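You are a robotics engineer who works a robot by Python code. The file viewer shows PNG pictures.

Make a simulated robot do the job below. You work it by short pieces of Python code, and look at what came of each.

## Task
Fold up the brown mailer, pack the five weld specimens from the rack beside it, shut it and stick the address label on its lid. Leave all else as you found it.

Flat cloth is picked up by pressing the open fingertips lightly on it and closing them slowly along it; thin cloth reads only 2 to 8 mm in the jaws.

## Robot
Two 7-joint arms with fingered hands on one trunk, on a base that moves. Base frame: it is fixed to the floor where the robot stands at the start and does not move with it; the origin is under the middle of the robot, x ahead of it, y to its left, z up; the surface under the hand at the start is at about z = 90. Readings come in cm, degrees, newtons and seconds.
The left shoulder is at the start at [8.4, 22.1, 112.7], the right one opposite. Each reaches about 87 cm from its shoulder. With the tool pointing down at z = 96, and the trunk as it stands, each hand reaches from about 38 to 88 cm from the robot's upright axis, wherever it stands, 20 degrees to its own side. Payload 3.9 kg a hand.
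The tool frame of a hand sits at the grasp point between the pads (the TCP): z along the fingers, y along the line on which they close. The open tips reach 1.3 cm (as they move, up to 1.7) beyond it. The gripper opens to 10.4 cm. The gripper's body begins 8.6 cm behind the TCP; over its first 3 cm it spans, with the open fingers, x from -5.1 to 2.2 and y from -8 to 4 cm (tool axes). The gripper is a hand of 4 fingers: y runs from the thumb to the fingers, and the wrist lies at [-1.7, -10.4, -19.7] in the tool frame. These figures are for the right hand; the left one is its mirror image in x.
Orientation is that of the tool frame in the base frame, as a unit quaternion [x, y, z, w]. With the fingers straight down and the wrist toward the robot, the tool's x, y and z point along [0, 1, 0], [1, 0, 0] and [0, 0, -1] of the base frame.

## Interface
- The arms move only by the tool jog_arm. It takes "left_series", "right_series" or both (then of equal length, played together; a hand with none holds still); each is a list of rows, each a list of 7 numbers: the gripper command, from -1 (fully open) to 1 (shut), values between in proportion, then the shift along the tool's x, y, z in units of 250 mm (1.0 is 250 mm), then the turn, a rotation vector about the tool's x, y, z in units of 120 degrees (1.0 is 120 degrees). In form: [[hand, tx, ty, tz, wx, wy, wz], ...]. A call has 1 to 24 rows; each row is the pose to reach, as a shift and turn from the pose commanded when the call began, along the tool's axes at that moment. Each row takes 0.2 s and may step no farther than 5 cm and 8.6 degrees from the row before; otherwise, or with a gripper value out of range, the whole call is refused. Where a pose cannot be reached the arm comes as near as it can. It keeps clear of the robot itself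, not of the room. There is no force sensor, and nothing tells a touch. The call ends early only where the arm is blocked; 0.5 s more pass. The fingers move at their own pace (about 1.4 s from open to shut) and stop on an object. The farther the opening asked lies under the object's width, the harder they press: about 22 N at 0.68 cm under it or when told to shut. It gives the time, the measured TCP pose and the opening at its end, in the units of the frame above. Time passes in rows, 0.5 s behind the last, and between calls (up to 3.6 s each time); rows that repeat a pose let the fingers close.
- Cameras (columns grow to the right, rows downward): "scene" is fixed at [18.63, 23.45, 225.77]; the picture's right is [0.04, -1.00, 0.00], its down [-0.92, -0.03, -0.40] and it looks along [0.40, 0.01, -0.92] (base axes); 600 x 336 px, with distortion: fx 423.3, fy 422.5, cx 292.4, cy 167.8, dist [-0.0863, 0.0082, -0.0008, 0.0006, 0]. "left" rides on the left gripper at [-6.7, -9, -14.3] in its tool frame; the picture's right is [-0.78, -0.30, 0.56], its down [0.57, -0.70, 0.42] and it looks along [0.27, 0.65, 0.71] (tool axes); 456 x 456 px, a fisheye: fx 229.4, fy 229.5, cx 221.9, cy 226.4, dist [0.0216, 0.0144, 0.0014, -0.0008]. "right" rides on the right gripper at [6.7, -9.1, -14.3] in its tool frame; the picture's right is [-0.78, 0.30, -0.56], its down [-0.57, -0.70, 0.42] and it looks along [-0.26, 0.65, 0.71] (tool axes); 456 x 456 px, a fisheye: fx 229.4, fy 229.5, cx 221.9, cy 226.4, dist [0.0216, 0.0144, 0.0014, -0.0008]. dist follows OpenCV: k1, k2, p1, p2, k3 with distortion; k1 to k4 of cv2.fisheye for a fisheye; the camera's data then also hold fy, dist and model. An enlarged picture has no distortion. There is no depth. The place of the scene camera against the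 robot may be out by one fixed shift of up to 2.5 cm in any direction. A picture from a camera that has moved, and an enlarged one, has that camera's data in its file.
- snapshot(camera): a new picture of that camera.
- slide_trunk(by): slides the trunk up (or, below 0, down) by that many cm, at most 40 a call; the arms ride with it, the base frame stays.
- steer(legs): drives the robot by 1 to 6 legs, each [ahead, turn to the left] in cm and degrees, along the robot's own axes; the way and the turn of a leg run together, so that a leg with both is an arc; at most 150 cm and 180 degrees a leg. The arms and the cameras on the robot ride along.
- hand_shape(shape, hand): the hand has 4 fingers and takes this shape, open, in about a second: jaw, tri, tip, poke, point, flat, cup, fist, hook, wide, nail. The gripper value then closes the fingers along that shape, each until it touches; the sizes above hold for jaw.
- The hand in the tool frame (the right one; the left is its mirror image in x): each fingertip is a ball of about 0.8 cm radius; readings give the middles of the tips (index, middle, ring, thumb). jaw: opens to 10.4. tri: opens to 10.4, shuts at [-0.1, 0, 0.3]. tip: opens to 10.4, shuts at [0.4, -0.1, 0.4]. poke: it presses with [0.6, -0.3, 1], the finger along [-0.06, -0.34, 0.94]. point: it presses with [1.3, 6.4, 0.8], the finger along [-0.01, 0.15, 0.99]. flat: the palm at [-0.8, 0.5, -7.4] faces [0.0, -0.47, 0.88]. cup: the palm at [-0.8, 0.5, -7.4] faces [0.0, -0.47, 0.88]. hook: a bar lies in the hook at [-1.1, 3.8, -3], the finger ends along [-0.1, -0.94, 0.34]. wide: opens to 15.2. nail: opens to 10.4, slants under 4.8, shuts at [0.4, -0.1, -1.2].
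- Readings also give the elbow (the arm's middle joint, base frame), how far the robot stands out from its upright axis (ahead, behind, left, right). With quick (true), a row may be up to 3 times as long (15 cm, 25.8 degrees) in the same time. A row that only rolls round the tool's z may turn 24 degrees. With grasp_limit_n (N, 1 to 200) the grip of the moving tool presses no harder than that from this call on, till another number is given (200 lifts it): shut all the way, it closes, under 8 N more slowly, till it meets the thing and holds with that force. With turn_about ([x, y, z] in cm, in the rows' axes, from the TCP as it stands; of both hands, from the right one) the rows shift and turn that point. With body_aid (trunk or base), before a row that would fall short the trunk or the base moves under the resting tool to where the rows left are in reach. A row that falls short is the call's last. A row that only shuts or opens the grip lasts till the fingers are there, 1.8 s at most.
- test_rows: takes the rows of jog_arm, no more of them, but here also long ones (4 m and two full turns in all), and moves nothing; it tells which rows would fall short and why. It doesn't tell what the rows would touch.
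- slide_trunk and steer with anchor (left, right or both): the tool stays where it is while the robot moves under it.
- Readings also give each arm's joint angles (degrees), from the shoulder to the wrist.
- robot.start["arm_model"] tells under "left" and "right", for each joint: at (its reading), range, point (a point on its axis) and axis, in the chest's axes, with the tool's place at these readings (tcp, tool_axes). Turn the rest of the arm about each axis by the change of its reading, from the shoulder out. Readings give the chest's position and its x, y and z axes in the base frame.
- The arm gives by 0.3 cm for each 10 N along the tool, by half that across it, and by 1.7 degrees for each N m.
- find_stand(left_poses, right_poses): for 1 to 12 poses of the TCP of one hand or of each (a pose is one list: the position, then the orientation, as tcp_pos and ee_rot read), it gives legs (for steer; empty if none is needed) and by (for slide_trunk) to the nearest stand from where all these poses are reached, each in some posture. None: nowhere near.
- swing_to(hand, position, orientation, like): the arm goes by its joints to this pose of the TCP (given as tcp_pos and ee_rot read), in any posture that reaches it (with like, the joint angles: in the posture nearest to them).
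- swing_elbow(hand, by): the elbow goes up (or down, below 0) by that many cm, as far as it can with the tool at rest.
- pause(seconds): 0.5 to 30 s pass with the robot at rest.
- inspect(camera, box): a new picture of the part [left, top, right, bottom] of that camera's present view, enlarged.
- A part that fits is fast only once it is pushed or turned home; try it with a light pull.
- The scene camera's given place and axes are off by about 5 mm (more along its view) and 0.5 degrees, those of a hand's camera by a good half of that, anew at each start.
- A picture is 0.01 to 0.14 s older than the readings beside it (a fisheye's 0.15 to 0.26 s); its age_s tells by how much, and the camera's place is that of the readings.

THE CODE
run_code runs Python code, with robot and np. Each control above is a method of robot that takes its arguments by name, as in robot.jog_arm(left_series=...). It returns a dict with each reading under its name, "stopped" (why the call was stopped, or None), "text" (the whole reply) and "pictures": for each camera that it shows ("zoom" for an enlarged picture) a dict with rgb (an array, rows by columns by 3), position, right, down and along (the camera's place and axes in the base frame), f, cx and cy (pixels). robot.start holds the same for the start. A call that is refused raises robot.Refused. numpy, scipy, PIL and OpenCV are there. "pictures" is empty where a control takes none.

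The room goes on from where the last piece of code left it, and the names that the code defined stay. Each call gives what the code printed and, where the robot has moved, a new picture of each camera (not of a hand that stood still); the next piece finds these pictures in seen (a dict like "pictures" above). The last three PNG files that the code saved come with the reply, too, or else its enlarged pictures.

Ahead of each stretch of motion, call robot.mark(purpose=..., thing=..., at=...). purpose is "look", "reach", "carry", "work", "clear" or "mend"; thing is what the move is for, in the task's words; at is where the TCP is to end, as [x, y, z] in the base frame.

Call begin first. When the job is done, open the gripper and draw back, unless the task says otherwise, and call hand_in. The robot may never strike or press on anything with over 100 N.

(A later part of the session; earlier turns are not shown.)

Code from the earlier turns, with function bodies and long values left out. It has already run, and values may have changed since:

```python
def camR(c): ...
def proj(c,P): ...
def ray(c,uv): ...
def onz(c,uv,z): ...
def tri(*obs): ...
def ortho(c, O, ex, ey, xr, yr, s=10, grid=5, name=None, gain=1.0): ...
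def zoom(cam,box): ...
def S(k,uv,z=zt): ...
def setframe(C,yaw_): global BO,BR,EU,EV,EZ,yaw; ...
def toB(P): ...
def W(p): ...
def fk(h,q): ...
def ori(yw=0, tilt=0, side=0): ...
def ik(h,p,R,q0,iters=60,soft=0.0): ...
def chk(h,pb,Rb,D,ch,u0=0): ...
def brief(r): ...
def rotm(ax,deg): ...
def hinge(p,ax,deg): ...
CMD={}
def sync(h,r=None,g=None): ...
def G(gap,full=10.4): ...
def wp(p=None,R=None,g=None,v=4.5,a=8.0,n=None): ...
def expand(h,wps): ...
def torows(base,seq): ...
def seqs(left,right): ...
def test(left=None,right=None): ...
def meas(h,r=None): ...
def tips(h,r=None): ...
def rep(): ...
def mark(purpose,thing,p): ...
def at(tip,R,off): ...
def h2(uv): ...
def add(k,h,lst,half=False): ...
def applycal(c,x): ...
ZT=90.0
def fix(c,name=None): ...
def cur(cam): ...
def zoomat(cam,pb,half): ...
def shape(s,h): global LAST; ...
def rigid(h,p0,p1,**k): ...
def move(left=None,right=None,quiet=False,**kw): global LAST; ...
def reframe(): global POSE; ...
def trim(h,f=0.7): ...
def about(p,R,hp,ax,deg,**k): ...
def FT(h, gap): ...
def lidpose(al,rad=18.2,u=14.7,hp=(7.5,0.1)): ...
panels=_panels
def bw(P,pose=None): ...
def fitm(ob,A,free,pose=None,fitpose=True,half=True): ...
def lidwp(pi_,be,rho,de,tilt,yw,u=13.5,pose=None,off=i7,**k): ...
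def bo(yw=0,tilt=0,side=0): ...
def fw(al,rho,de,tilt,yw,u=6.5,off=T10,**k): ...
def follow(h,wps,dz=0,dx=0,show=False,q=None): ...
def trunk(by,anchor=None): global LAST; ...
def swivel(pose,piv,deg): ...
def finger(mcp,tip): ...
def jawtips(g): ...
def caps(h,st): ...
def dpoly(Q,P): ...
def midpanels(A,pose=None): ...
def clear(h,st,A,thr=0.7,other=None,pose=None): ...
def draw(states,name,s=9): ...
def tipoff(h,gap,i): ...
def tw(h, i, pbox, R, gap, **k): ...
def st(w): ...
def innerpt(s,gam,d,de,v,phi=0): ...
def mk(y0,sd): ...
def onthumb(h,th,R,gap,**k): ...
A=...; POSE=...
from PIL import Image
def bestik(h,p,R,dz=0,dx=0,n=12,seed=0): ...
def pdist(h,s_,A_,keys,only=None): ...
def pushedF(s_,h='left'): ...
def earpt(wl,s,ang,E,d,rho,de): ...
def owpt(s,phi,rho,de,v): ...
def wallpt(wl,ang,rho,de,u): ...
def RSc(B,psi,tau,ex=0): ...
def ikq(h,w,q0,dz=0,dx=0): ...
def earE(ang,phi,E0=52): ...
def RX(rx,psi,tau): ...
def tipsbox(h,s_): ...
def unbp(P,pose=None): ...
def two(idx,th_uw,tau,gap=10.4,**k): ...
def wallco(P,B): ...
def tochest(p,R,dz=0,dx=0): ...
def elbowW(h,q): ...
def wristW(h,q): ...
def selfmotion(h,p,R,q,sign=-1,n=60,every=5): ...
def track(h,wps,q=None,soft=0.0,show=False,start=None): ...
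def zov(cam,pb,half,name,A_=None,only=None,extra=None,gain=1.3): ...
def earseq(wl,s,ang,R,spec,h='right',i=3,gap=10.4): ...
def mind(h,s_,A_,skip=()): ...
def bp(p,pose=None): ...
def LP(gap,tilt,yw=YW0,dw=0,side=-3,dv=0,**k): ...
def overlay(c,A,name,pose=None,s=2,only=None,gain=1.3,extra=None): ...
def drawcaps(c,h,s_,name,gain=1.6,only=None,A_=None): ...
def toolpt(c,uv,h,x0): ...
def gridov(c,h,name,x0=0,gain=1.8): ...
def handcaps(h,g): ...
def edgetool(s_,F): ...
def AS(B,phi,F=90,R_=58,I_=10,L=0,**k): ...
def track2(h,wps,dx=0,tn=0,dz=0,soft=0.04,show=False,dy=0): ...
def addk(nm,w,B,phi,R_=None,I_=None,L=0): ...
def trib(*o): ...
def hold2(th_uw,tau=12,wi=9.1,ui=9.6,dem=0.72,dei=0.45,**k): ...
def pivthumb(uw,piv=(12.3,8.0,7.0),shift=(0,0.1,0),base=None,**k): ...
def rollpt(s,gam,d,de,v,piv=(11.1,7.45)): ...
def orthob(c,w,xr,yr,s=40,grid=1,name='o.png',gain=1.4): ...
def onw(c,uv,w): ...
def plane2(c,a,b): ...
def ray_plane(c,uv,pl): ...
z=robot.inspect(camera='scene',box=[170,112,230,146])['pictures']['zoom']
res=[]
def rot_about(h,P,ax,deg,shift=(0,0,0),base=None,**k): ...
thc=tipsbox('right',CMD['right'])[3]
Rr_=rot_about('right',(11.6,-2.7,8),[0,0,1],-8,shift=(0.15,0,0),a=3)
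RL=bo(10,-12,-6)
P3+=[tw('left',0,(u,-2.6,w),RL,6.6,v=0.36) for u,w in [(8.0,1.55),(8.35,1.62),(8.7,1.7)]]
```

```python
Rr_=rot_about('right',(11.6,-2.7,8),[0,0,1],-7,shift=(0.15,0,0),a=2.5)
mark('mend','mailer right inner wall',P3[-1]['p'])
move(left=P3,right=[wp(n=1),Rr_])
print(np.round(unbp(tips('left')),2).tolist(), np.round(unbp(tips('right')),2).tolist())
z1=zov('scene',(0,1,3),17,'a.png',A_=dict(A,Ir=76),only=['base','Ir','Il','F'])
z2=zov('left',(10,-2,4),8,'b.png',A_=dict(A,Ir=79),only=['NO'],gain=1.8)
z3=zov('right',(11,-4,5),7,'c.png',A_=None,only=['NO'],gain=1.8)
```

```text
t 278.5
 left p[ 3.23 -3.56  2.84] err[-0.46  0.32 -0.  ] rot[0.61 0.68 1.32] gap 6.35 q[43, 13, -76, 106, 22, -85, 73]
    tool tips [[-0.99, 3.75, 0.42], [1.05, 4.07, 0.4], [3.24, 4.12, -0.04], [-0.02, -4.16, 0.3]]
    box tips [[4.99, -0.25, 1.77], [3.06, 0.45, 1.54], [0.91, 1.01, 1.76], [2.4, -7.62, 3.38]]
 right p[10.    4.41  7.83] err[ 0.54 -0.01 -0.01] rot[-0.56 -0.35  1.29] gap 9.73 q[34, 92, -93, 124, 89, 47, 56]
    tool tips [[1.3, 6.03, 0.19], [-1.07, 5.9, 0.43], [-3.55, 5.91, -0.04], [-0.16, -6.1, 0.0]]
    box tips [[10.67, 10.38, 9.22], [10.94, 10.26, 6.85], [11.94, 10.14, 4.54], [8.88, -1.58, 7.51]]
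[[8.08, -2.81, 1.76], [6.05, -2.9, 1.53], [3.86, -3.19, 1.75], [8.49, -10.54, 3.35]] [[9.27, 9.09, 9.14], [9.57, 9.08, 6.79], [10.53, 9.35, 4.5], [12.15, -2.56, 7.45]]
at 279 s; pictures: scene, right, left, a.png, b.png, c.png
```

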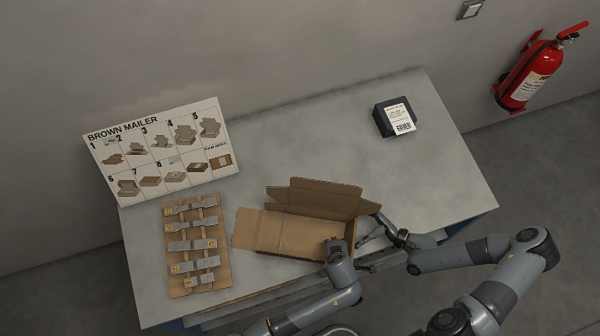

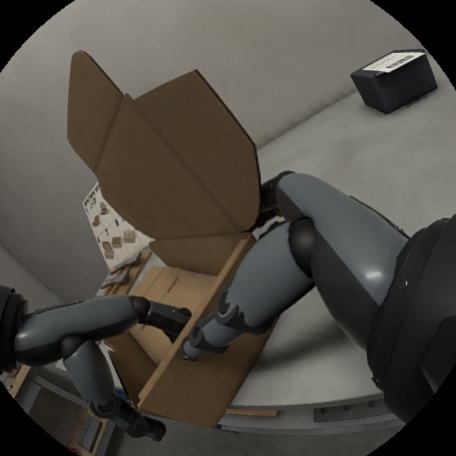

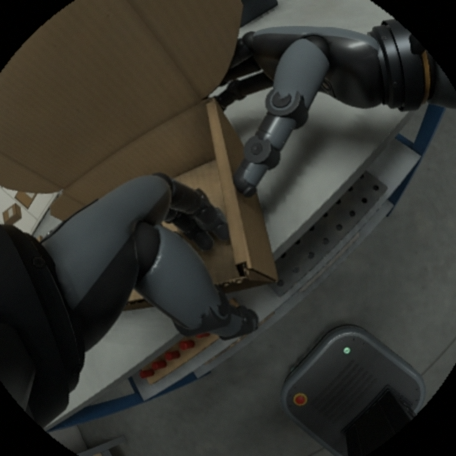

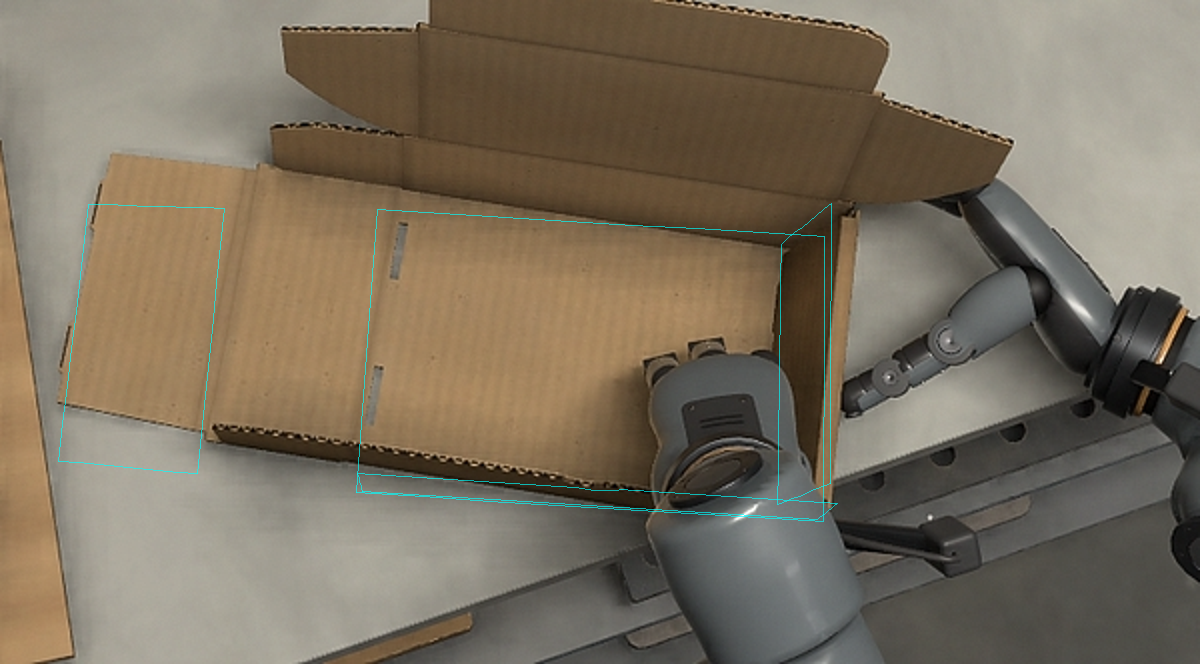

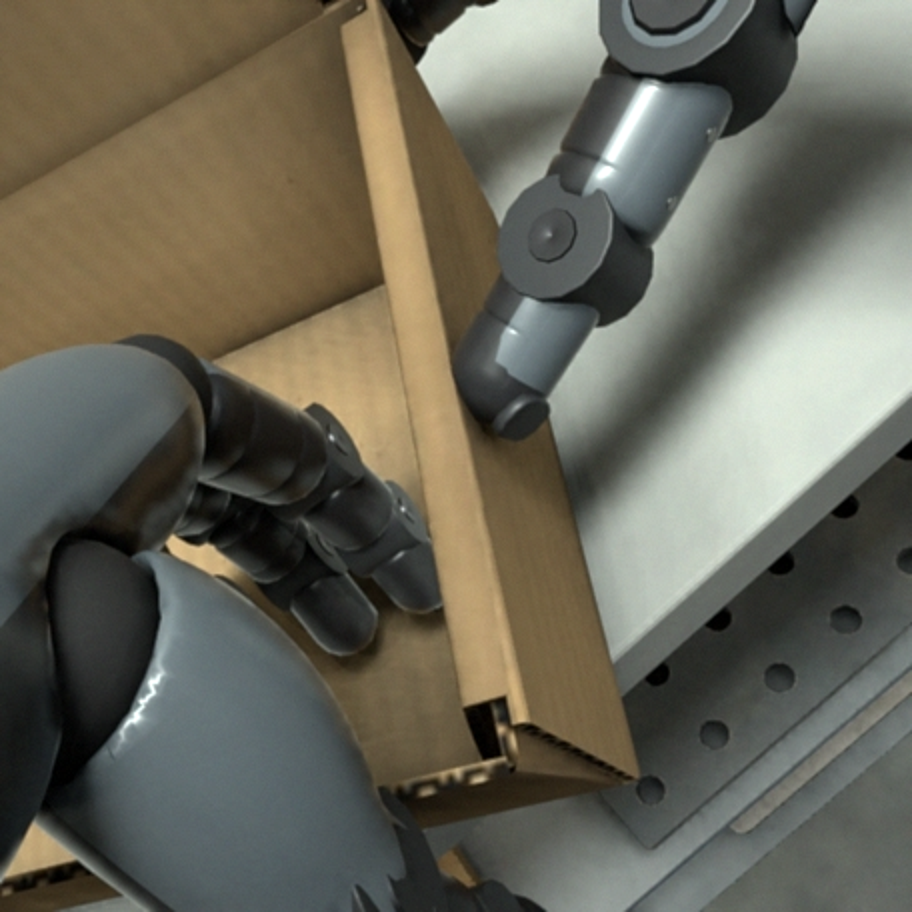

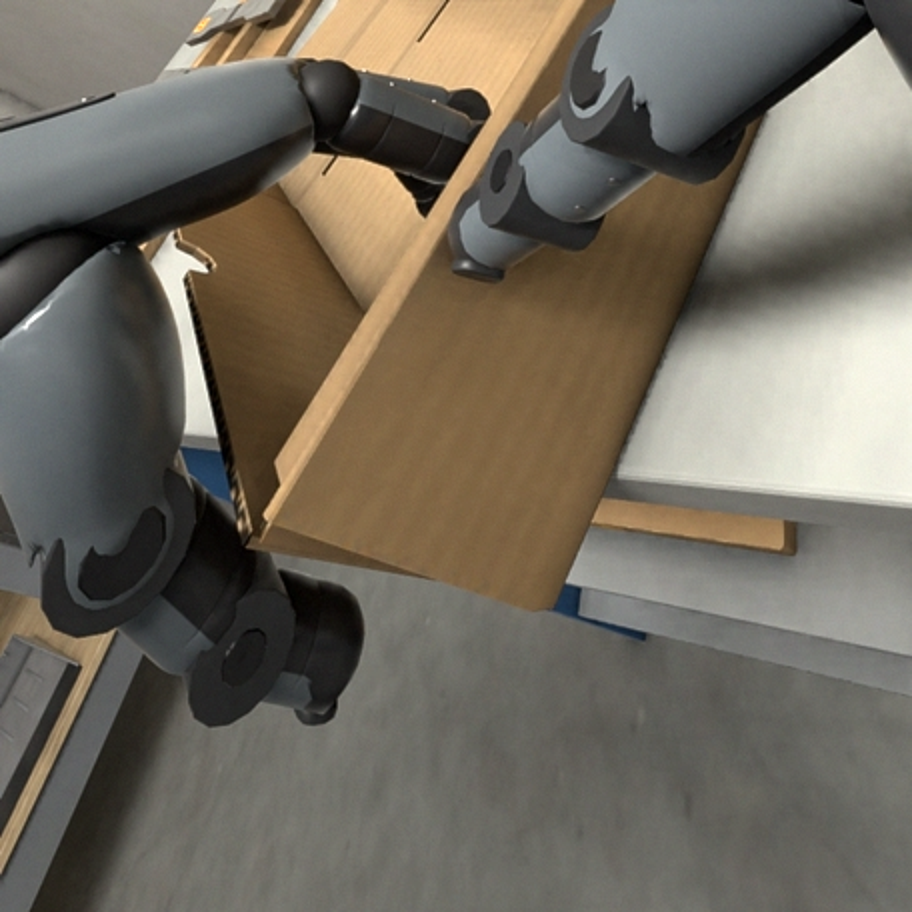

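```python
za=zov('scene',(10.5,2,4),7,'a.png',A_=None,only=['NO'],gain=1.7)
zb=zov('left',(10.5,-6.5,5),3.5,'b.png',A_=None,only=['NO'],gain=3)
zc=zov('right',(11,-7.5,5),4.5,'c.png',A_=None,only=['NO'],gain=2)
ob=[(z1,'slotl1',None,(399,251)),(z1,'slotl-1',None,(375,395)),(z1,'Il',1,(58,402)),(z1,'Il',2,(112,154)),(z1,'Ol',2,(259,163)),(z1,'Ol',1,(206,438)),
    (z1,'Or',2,(858,210)),(z2,'Or',1,(521,724)),(z2,'F',2,(508,763)),(z2,'Or',0,(636,778)),(z1,'EFl',2,(213,432)),(z1,'EBl',2,(272,131)),(z1,'Ir',2,(782,256)),(z3,'Or',0,(548,608)),(z3,'Or',1,(268,520)),(z2,'Or',2,(375,5))]
ps,A2=fitm(ob,dict(A,Ir=70),['F','B','Or','Ir'])
ps5,A5=fitm(ob,dict(A,Ir=70),['F','B','Or','Ir'],pose=list(ps)+[0,1])
```

```text
pose [ -1.19   5.71 -27.96] {'F': 84.5, 'B': 87.7, 'Or': 90.9, 'Ir': 70.1} res [0.01 0.09 0.04 0.08 0.06 0.07 0.14 0.1  0.36 0.15 0.33 0.25 0.13 0.14 0.23 0.15]
pose [ -1.17   5.69 -28.     0.     0.53] {'F': 84.5, 'B': 87.5, 'Or': 90.3, 'Ir': 69.7} res [0.03 0.08 0.08 0.1  0.11 0.09 0.08 0.07 0.26 0.13 0.34 0.26 0.18 0.04 0.13 0.04]
at 279 s; pictures: a.png, b.png, c.png
```

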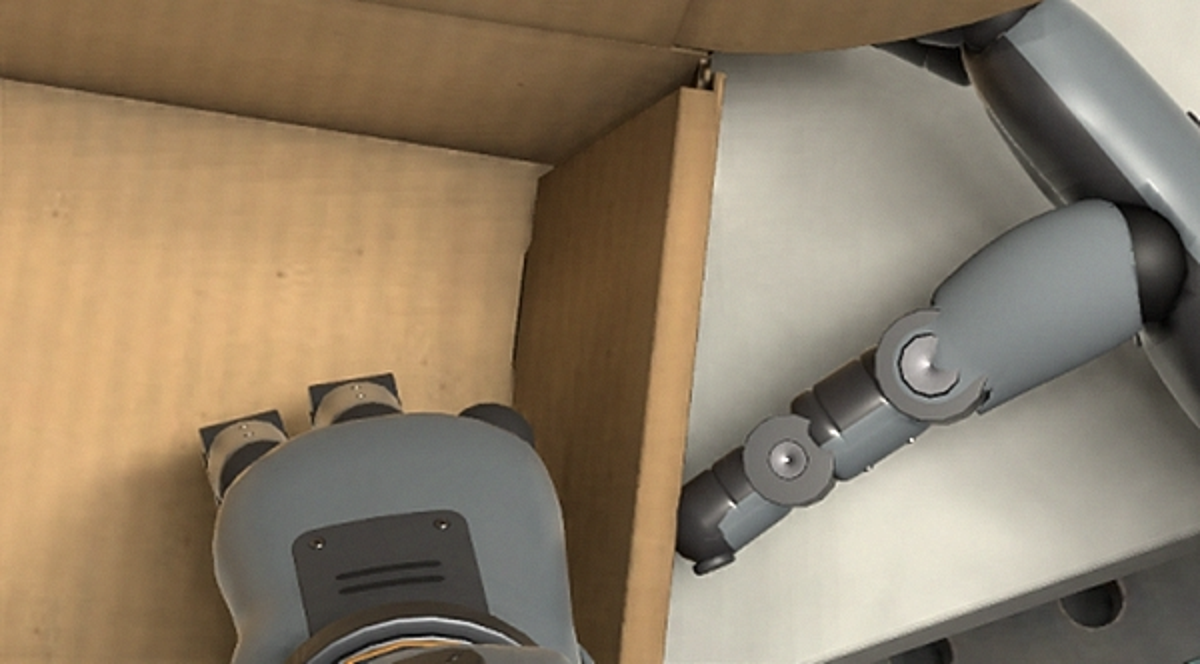

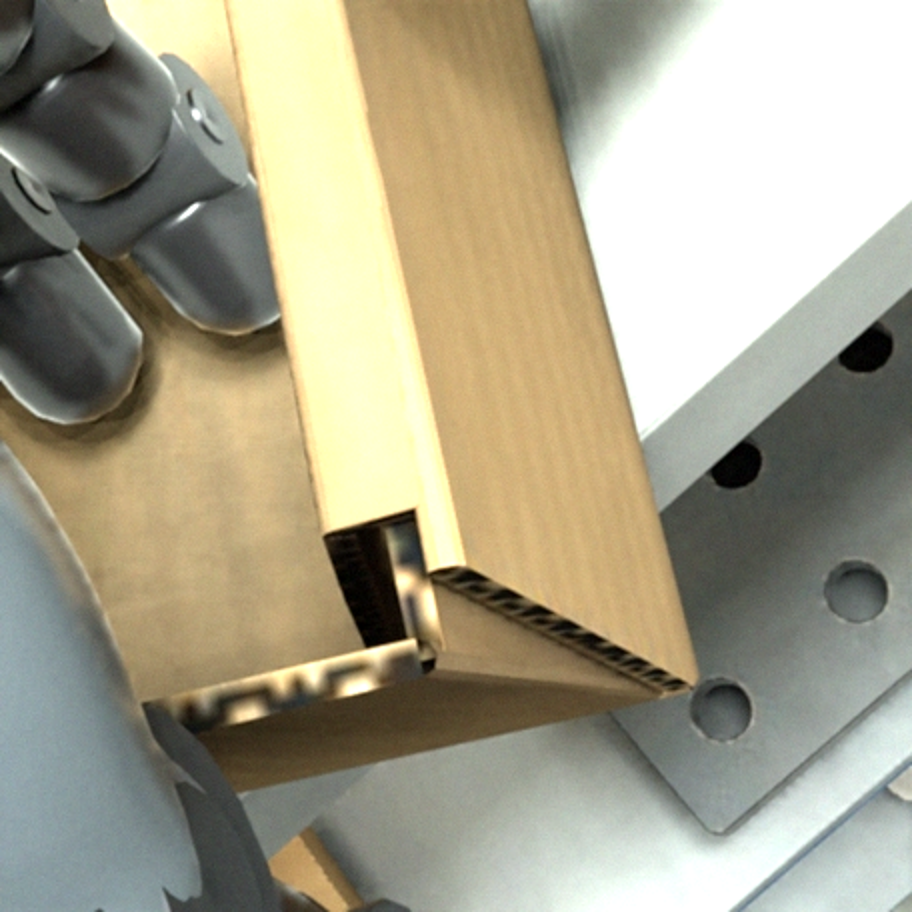

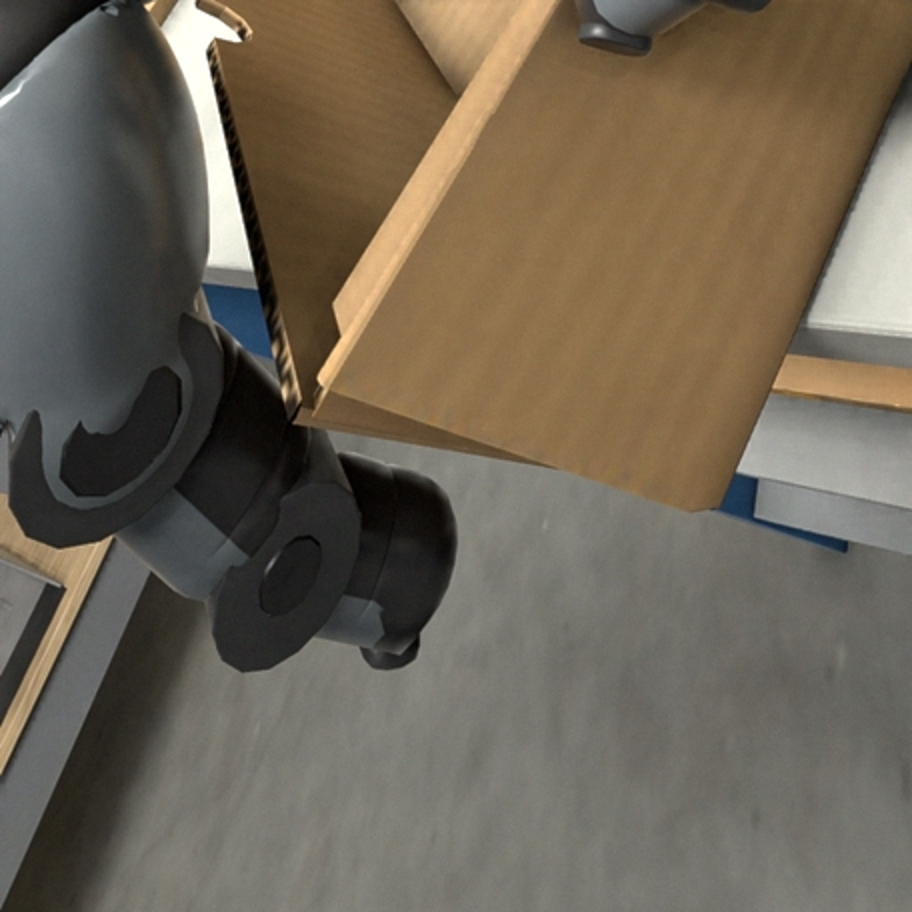

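```python
POSE[:]=ps; A.update(F=84.5,B=87.6,Or=90.6,Ir=70,L=0)
print('bridge inner',trib((zb,(324,533)),(zc,(333,302))))
print('outer top in',trib((zb,(428,572)),(zc,(316,378))),'out',trib((zb,(467,567)),(zc,(331,391))))
print('outer bottom',trib((zb,(695,686)),(zc,(716,509))))
print('F top',trib((zb,(417,641)),(zc,(298,402))),trib((zb,(437,668)),(zc,(297,422))))
print(np.round(unbp(tips('left')),2).tolist(), np.round(unbp(tips('right')),2).tolist())
print(unbp(toB(zb['position'])-[0,0,ZT]),unbp(toB(zc['position'])-[0,0,ZT]))
zd=zov('left',(11.3,-7,7.4),1.5,'a.png',A_=None,only=['NO'],gain=2.2)
ze=zov('right',(11.3,-7,7.4),1.5,'b.png',A_=None,only=['NO'],gain=1.8)
zf=zov('scene',(9.5,4.5,2.5),3.5,'c.png',A_=None,only=['NO'],gain=1.8)
```

```text
bridge inner (array([10.85, -7.1 ,  7.75]), [0.07, 0.07])
outer top in (array([11.51, -7.54,  7.8 ]), [0.09, 0.09]) out (array([11.71, -7.53,  7.63]), [0.08, 0.08])
outer bottom (array([11.72, -7.45,  0.24]), [0.07, 0.07])
F top (array([11.31, -7.91,  7.7 ]), [0.07, 0.07]) (array([11.36, -8.08,  7.58]), [0.06, 0.06])
[[8.19, -2.35, 1.76], [6.18, -2.63, 1.53], [4.03, -3.14, 1.75], [9.35, -10.0, 3.35]] [[8.22, 9.61, 9.14], [8.52, 9.63, 6.79], [9.45, 9.99, 4.5], [12.22, -1.71, 7.45]]
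[ 14.77 -10.24  19.4 ] [24.99 -1.23 16.76]
at 279 s; pictures: a.png, b.png, c.png
```

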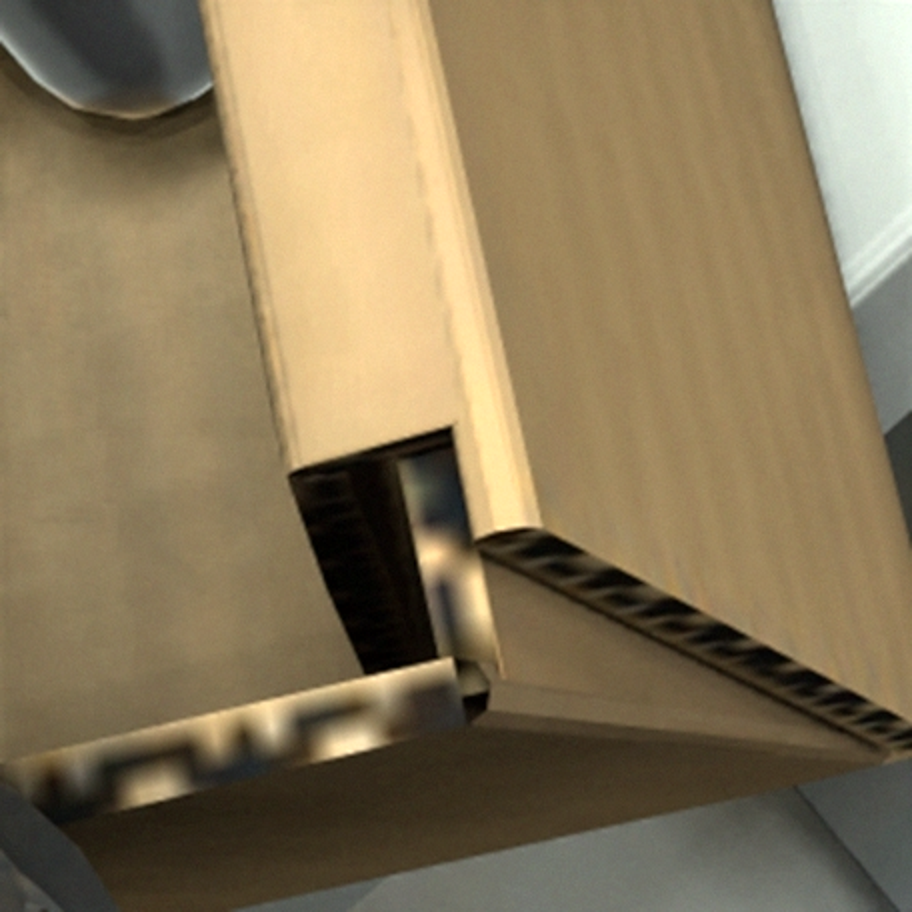

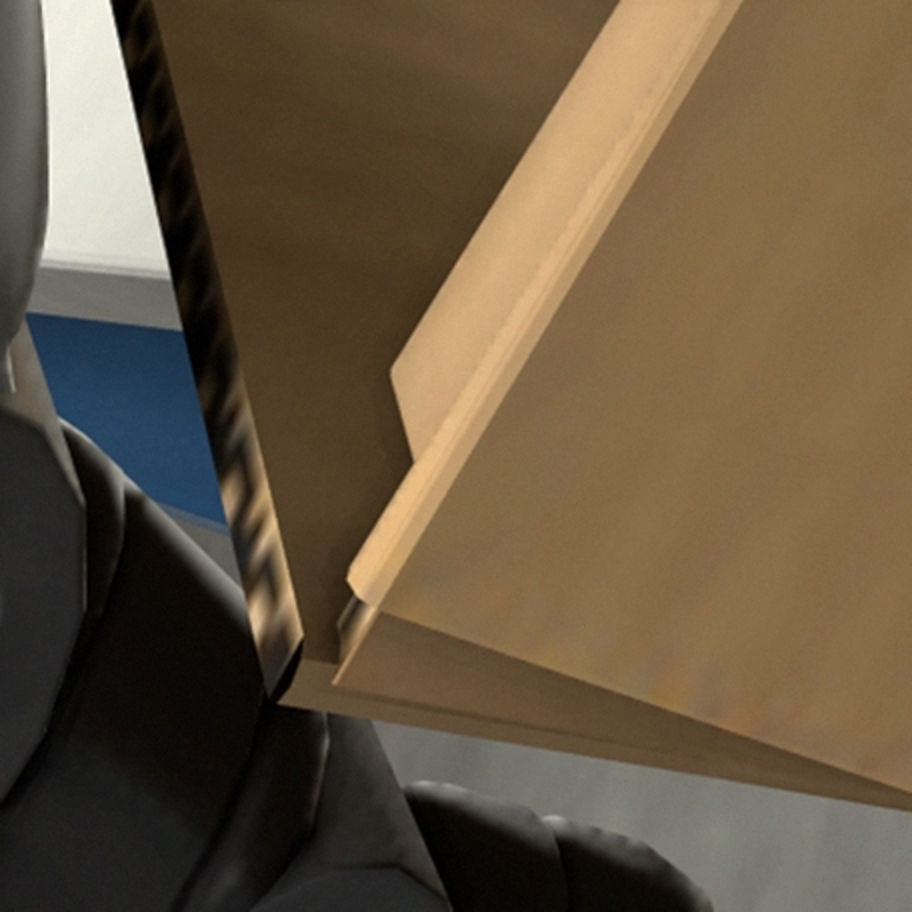

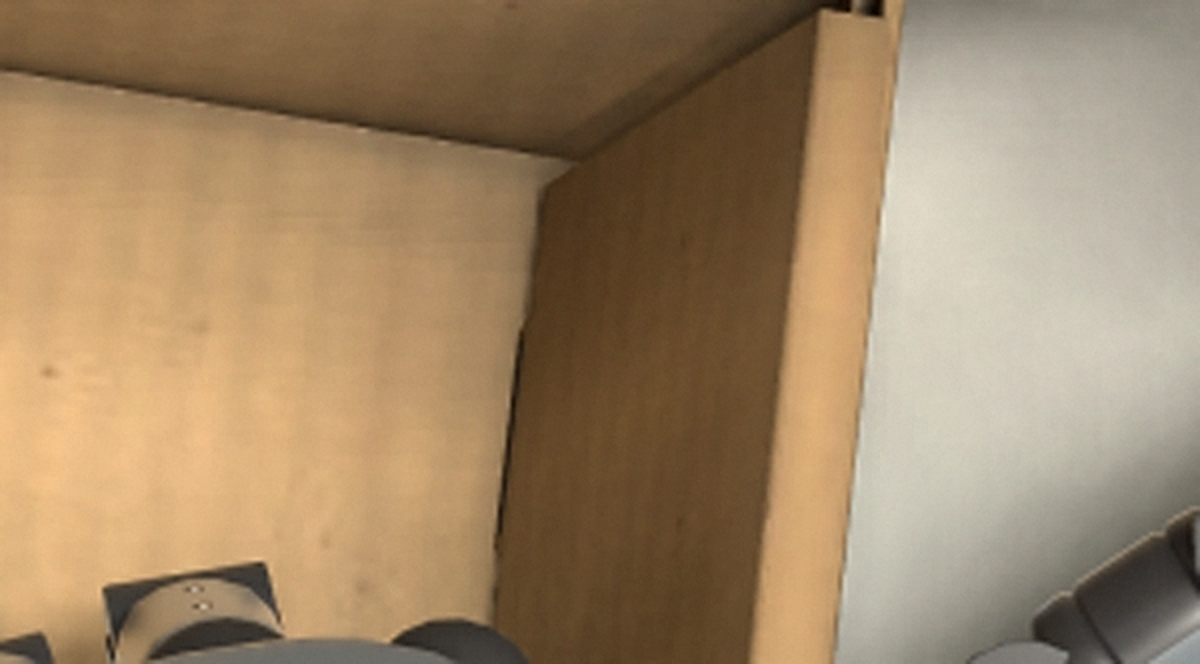

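```python
def shiftw(h,d,base=None,**k):
    p0,R0_,g0=CMD[h] if base is None else base
    return wp(p0+rotm([0,0,1],POSE[2])@np.array(d,float),R0_,g0,**k)
print(np.round(tipsbox('left',CMD['left']),2).tolist(),np.round(tipsbox('right',CMD['right']),2).tolist())
L_=[shiftw('left',(0.18*i,0.06*i,0.16*i)) for i in range(1,5)]
R_=[shiftw('right',(-0.07*i,0,-0.08*i)) for i in range(1,5)]
mark('work','mailer right inner wall',L_[-1]['p'])
move(left=L_,right=R_)
print(np.round(unbp(tips('left')),2).tolist(), np.round(unbp(tips('right')),2).tolist())
z1=zov('scene',(0,1,3),17,'a.png',A_=dict(A,Ir=70),only=['base','Ir','Il','F'])
z2=zov('left',(10,-2,4),8,'b.png',A_=dict(A,Ir=79),only=['NO'],gain=1.8)
z3=zov('right',(11,-4,5),7,'c.png',A_=None,only=['NO'],gain=1.8)
```

```text
[[8.79, -2.08, 1.7], [6.78, -2.64, 1.46], [4.61, -3.16, 1.64], [9.76, -10.03, 3.45]] [[7.72, 9.34, 9.07], [8.14, 9.54, 6.84], [9.0, 9.86, 4.6], [11.45, -1.93, 7.55]]
t 280.1
 left p[ 3.91 -3.64  3.33] err[-0.53  0.37 -0.15] rot[0.55 0.8  1.47] gap 6.59 q[44, 12, -76, 106, 22, -86, 74]
    tool tips [[-1.12, 4.16, 0.33], [1.05, 4.07, 0.4], [3.24, 4.12, -0.04], [-0.02, -4.16, 0.3]]
    box tips [[5.86, 0.06, 2.27], [3.73, 0.37, 2.03], [1.58, 0.93, 2.25], [3.09, -7.7, 3.87]]
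 right p[9.83 4.55 7.47] err[ 0.61 -0.01 -0.05] rot[-0.86 -0.02  1.6 ] gap 10.42 q[34, 91, -93, 124, 89, 47, 56]
    tool tips [[1.19, 5.93, 0.36], [-1.07, 5.9, 0.43], [-3.55, 5.91, -0.04], [0.22, -6.14, 0.12]]
    box tips [[10.32, 10.47, 8.68], [10.74, 10.4, 6.45], [11.72, 10.28, 4.13], [8.53, -1.46, 7.53]]
[[8.81, -1.67, 2.25], [6.79, -2.39, 2.01], [4.65, -2.9, 2.24], [9.99, -9.75, 3.84]] [[7.88, 9.52, 8.61], [8.27, 9.66, 6.4], [9.19, 10.01, 4.1], [11.86, -1.76, 7.47]]
at 281 s; pictures: scene, right, left, a.png, b.png, c.png
```

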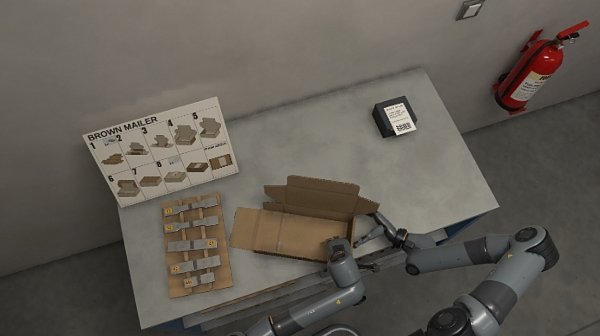

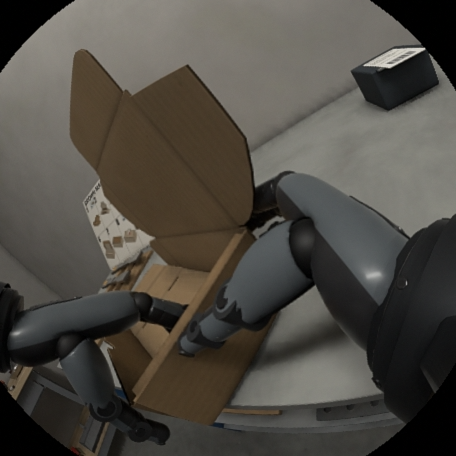

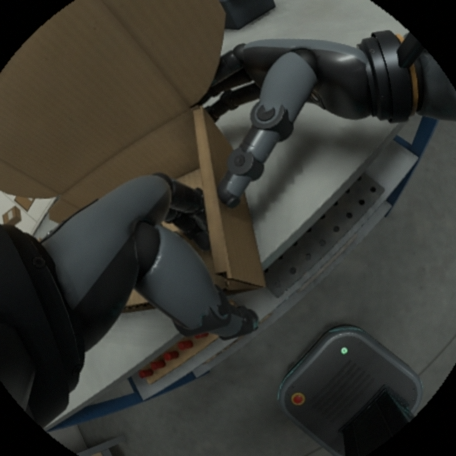

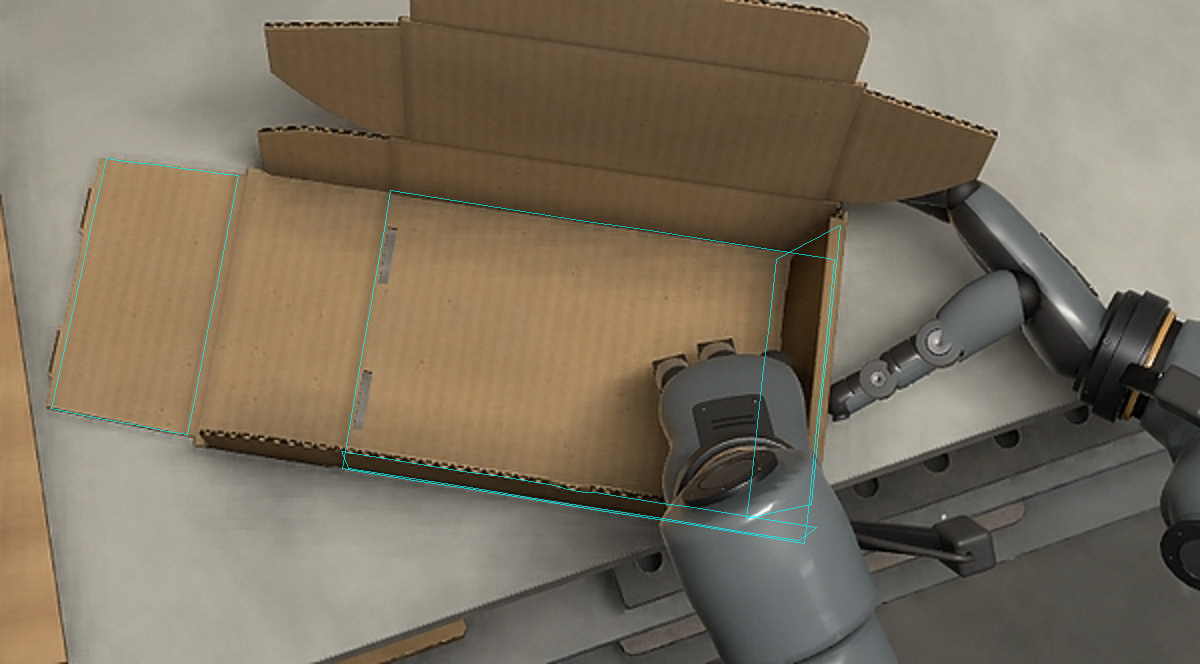

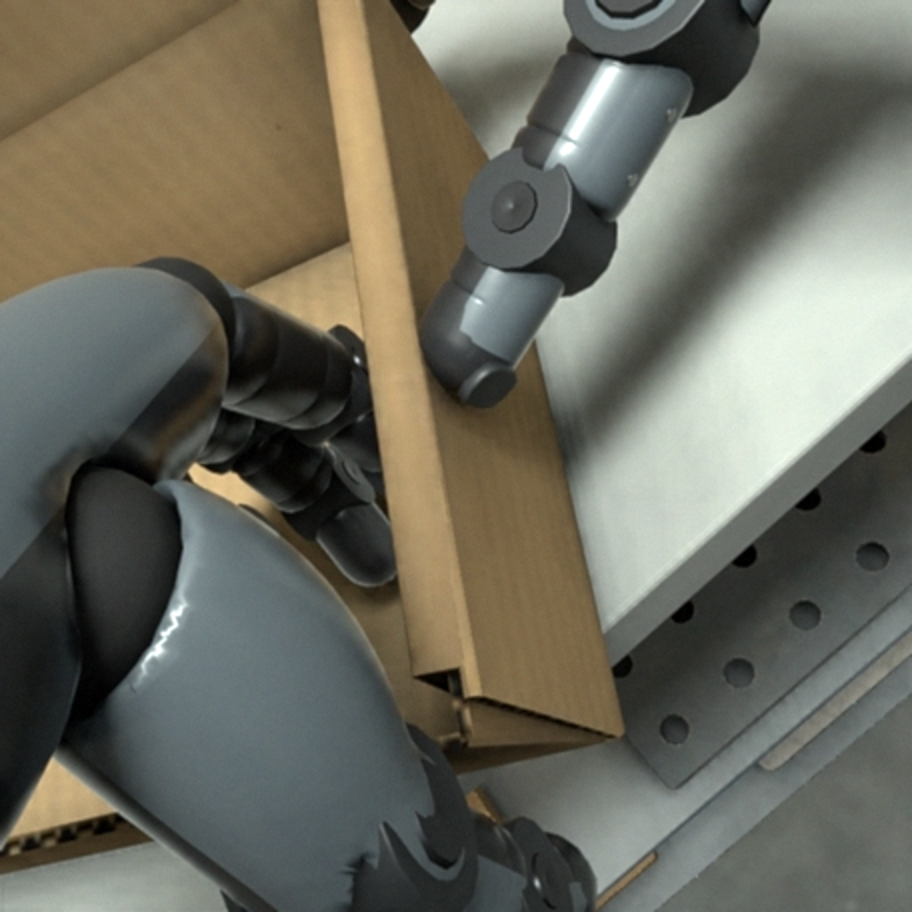

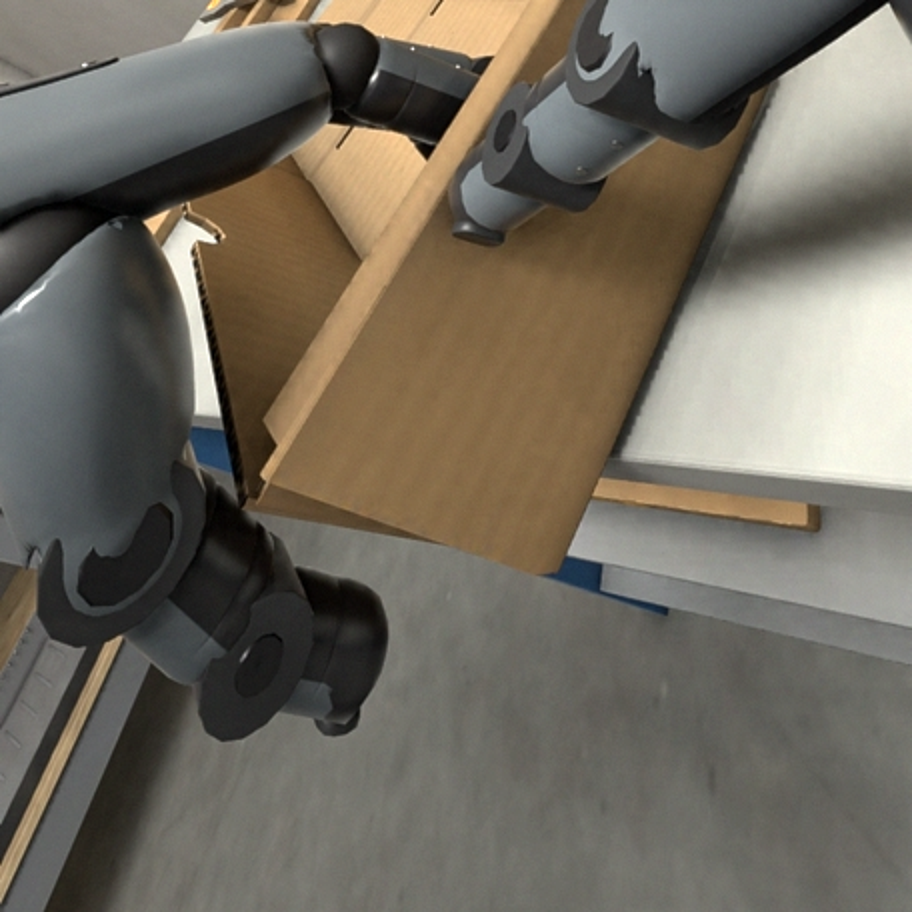

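```python
ob=[(z1,'slotl1',None,(387,256)),(z1,'slotl-1',None,(362,400)),(z1,'Il',1,(47,407)),(z1,'Il',2,(102,157)),(z1,'Ol',2,(248,169)),(z1,'Ol',1,(194,444)),
    (z1,'Or',2,(846,213)),(z2,'Or',1,(475,696)),(z2,'F',2,(465,738)),(z2,'Or',0,(620,735)),(z1,'EFl',2,(201,439)),(z1,'EBl',2,(259,136)),(z1,'Ir',2,(792,261)),(z3,'Or',0,(553,573)),(z3,'Or',1,(266,480)),(z2,'Rr',1,(413,676)),(z3,'Rr',1,(264,419))]
ps5,A5=fitm(ob,dict(A,Ir=90,Rr=75),['F','B','Or','Ir','Rr'],pose=list(POSE)+[0,1])
print(np.round(unbp(tips('left'),ps5),2).tolist(), np.round(unbp(tips('right'),ps5),2).tolist())
print(np.round(panels(A5)['Ir'],2))
```

```text
pose [ -1.38   5.82 -27.99   0.61   1.89] {'F': 84.6, 'B': 87.5, 'Or': 90.4, 'Ir': 104.3, 'Rr': 63.3} res [0.09 0.07 0.13 0.11 0.09 0.08 0.03 0.09 0.21 0.16 0.43 0.29 0.2  0.08 0.11 0.13 0.06]
[[9.02, -1.67, 2.25], [7.01, -2.4, 2.01], [4.86, -2.91, 2.24], [10.21, -9.76, 3.84]] [[8.09, 9.51, 8.61], [8.48, 9.65, 6.4], [9.4, 10.0, 4.1], [12.07, -1.76, 7.47]]
[[11.22 -7.    7.79]
 [ 9.73 -6.8   0.8 ]
 [ 9.73  6.8   0.8 ]
 [11.22  7.    7.79]]
at 281 s; pictures: none, as the robot has not moved
```

```python
L_=[shiftw('left',(0.22*i,0,0.01*i)) for i in range(1,7)]
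R_=[shiftw('right',(0,0,-0.04*i)) for i in range(1,7)]
mark('work','mailer right inner wall',L_[-1]['p'])
move(left=L_,right=R_)
print(np.round(unbp(tips('left')),2).tolist(), np.round(unbp(tips('right')),2).tolist())
z1=zov('scene',(0,1,3),17,'a.png',A_=dict(A,Ir=90),only=['base','Il','F'])
z2=zov('left',(10,-2,4),8,'b.png',A_=dict(A,Ir=79),only=['NO'],gain=1.8)
z3=zov('right',(11,-4,5),7,'c.png',A_=None,only=['NO'],gain=1.8)
```

```text
t 283.1
 left p[ 4.99 -4.17  3.39] err[-0.62  0.45 -0.15] rot[0.08 0.97 1.68] gap 6.61 q[44, 10, -76, 104, 22, -86, 75]
    tool tips [[-1.09, 4.18, 0.35], [1.05, 4.07, 0.4], [3.24, 4.12, -0.04], [-0.02, -4.16, 0.3]]
    box tips [[6.9, -0.45, 2.27], [4.79, -0.17, 2.06], [2.64, 0.38, 2.28], [4.19, -8.23, 3.97]]
 right p[9.57 4.42 7.39] err[ 0.35 -0.13  0.11] rot[-0.94  0.12  1.6 ] gap 9.66 q[34, 91, -93, 124, 89, 47, 56]
    tool tips [[1.22, 5.77, 0.32], [-1.07, 5.9, 0.43], [-3.55, 5.91, -0.04], [0.01, -6.1, 0.17]]
    box tips [[10.07, 10.18, 8.62], [10.47, 10.28, 6.36], [11.45, 10.15, 4.04], [8.28, -1.54, 7.25]]
[[9.96, -1.64, 2.25], [7.98, -2.37, 2.04], [5.84, -2.89, 2.26], [11.2, -9.71, 3.94]] [[7.79, 9.15, 8.55], [8.1, 9.42, 6.31], [9.02, 9.77, 4.01], [11.67, -1.95, 7.19]]
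at 284 s; pictures: scene, left, a.png, b.png, c.png
```

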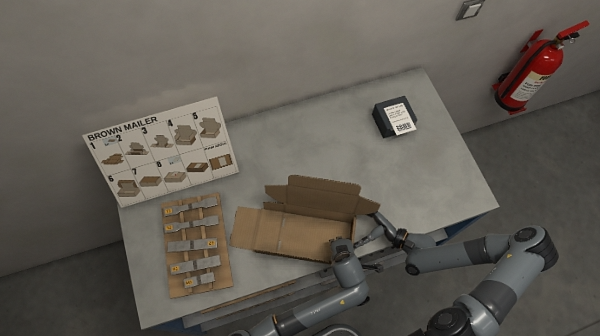

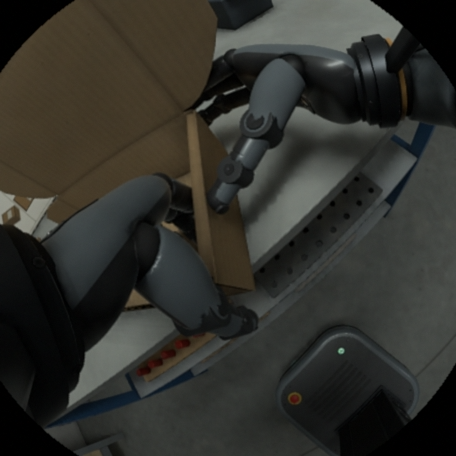

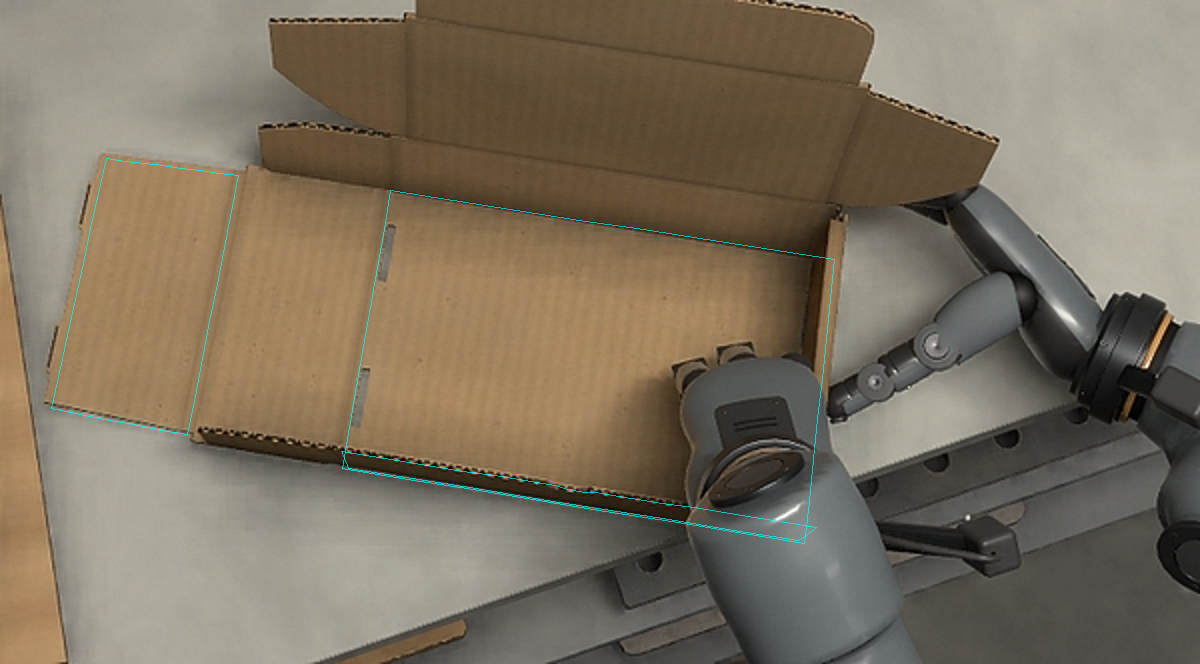

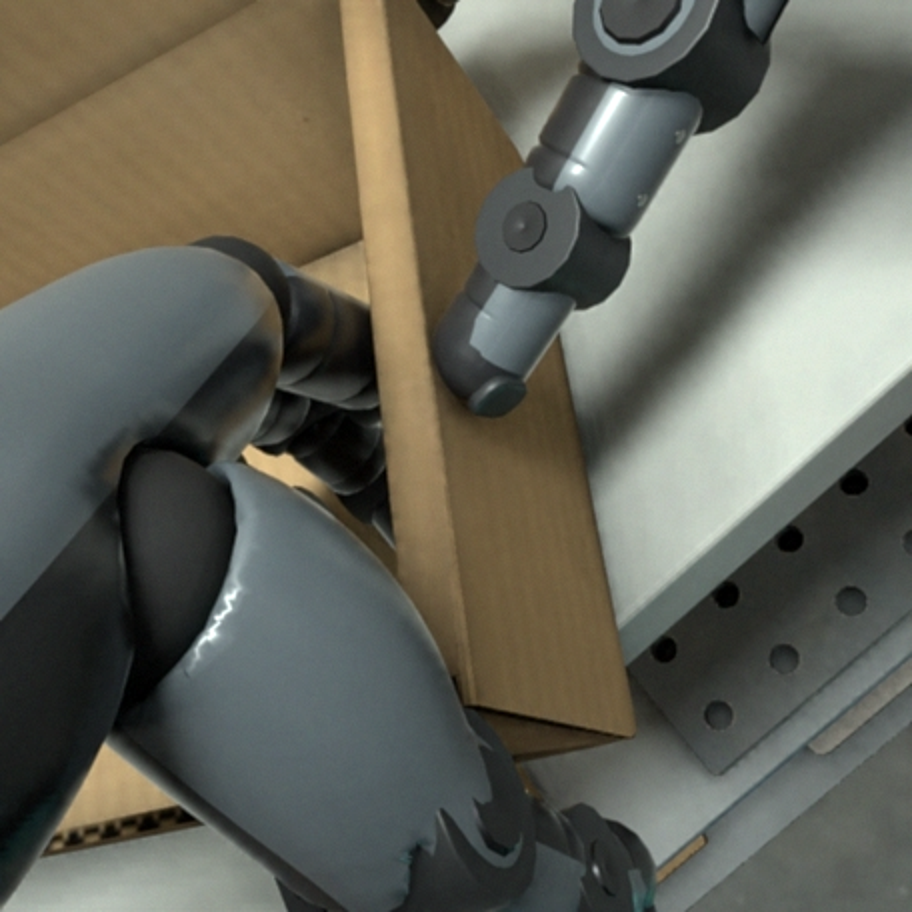

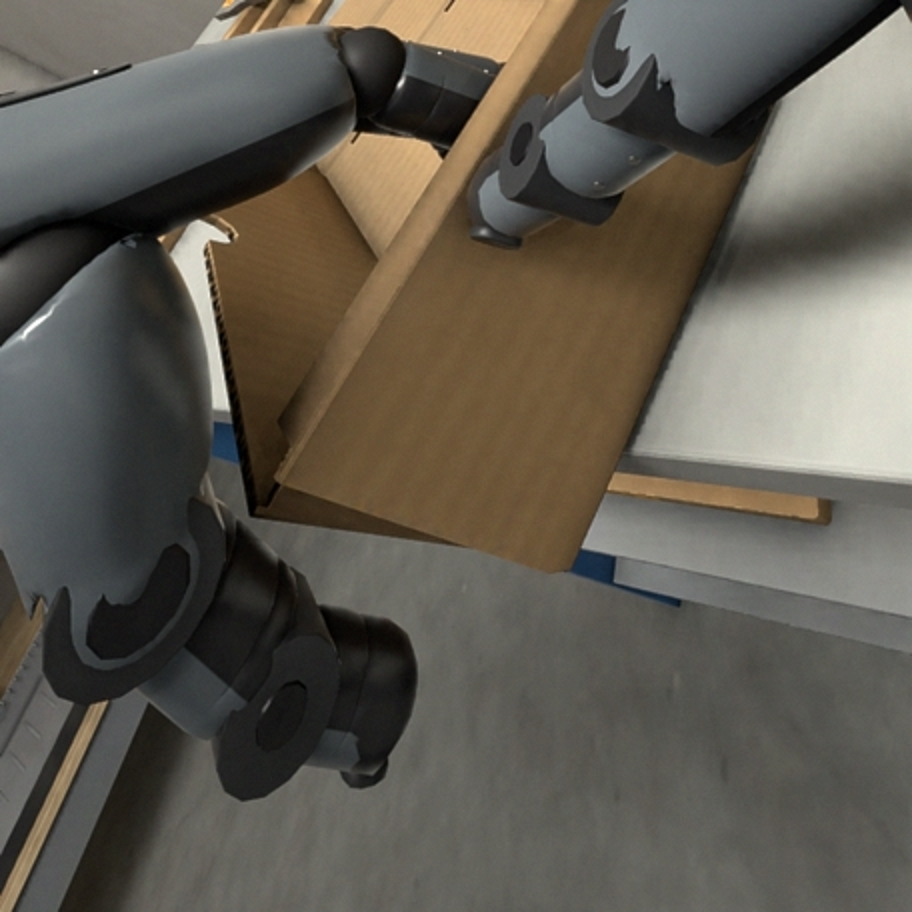

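```python
zf=zov('scene',(10.8,4.5,3),3.2,'a.png',A_=None,only=['NO'],gain=1.8)
ob=[(z1,'slotl1',None,(387,253)),(z1,'slotl-1',None,(360,397)),(z1,'Il',1,(45,403)),(z1,'Il',2,(102,154)),(z1,'Ol',2,(248,166)),(z1,'Ol',1,(191,441)),
    (z1,'Or',2,(846,215)),(z2,'Or',1,(472,706)),(z2,'Or',0,(632,735)),(z1,'EFl',2,(200,436)),(z1,'EBl',2,(260,132)),(z1,'Ir',2,(812,263)),(z3,'Or',0,(566,571)),(z3,'Or',1,(280,483)),(z3,'Rr',1,(278,420)),(z3,'F',2,(254,513))]
ps5,A5=fitm(ob,dict(A,Ir=110,Rr=60),['F','B','Or','Ir','Rr'],pose=list(POSE)+[0,1])
print(np.round(unbp(tips('left'),ps5),2).tolist(), np.round(unbp(tips('right'),ps5),2).tolist())
print(np.round(panels(A5)['Ir'],2))
overlay(zf,A5,'b.png',pose=ps5,only=['slotr1','Ir','Rr','base'],gain=1.8)
```

```text
pose [ -1.42   5.9  -28.27   0.63   1.25] {'F': 83.1, 'B': 87.0, 'Or': 90.1, 'Ir': 123.0, 'Rr': 52.7} res [0.04 0.12 0.1  0.03 0.08 0.13 0.03 0.05 0.11 0.36 0.28 0.08 0.05 0.07 0.05 0.14]
[[10.26, -1.64, 2.25], [8.28, -2.39, 2.04], [6.14, -2.92, 2.26], [11.54, -9.71, 3.94]] [[8.02, 9.13, 8.55], [8.33, 9.41, 6.31], [9.25, 9.75, 4.01], [11.96, -1.95, 7.19]]
[[11.33 -7.    7.92]
 [10.81 -6.8   0.79]
 [10.81  6.8   0.79]
 [11.33  7.    7.92]]
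at 284 s; pictures: a.png, b.png
```

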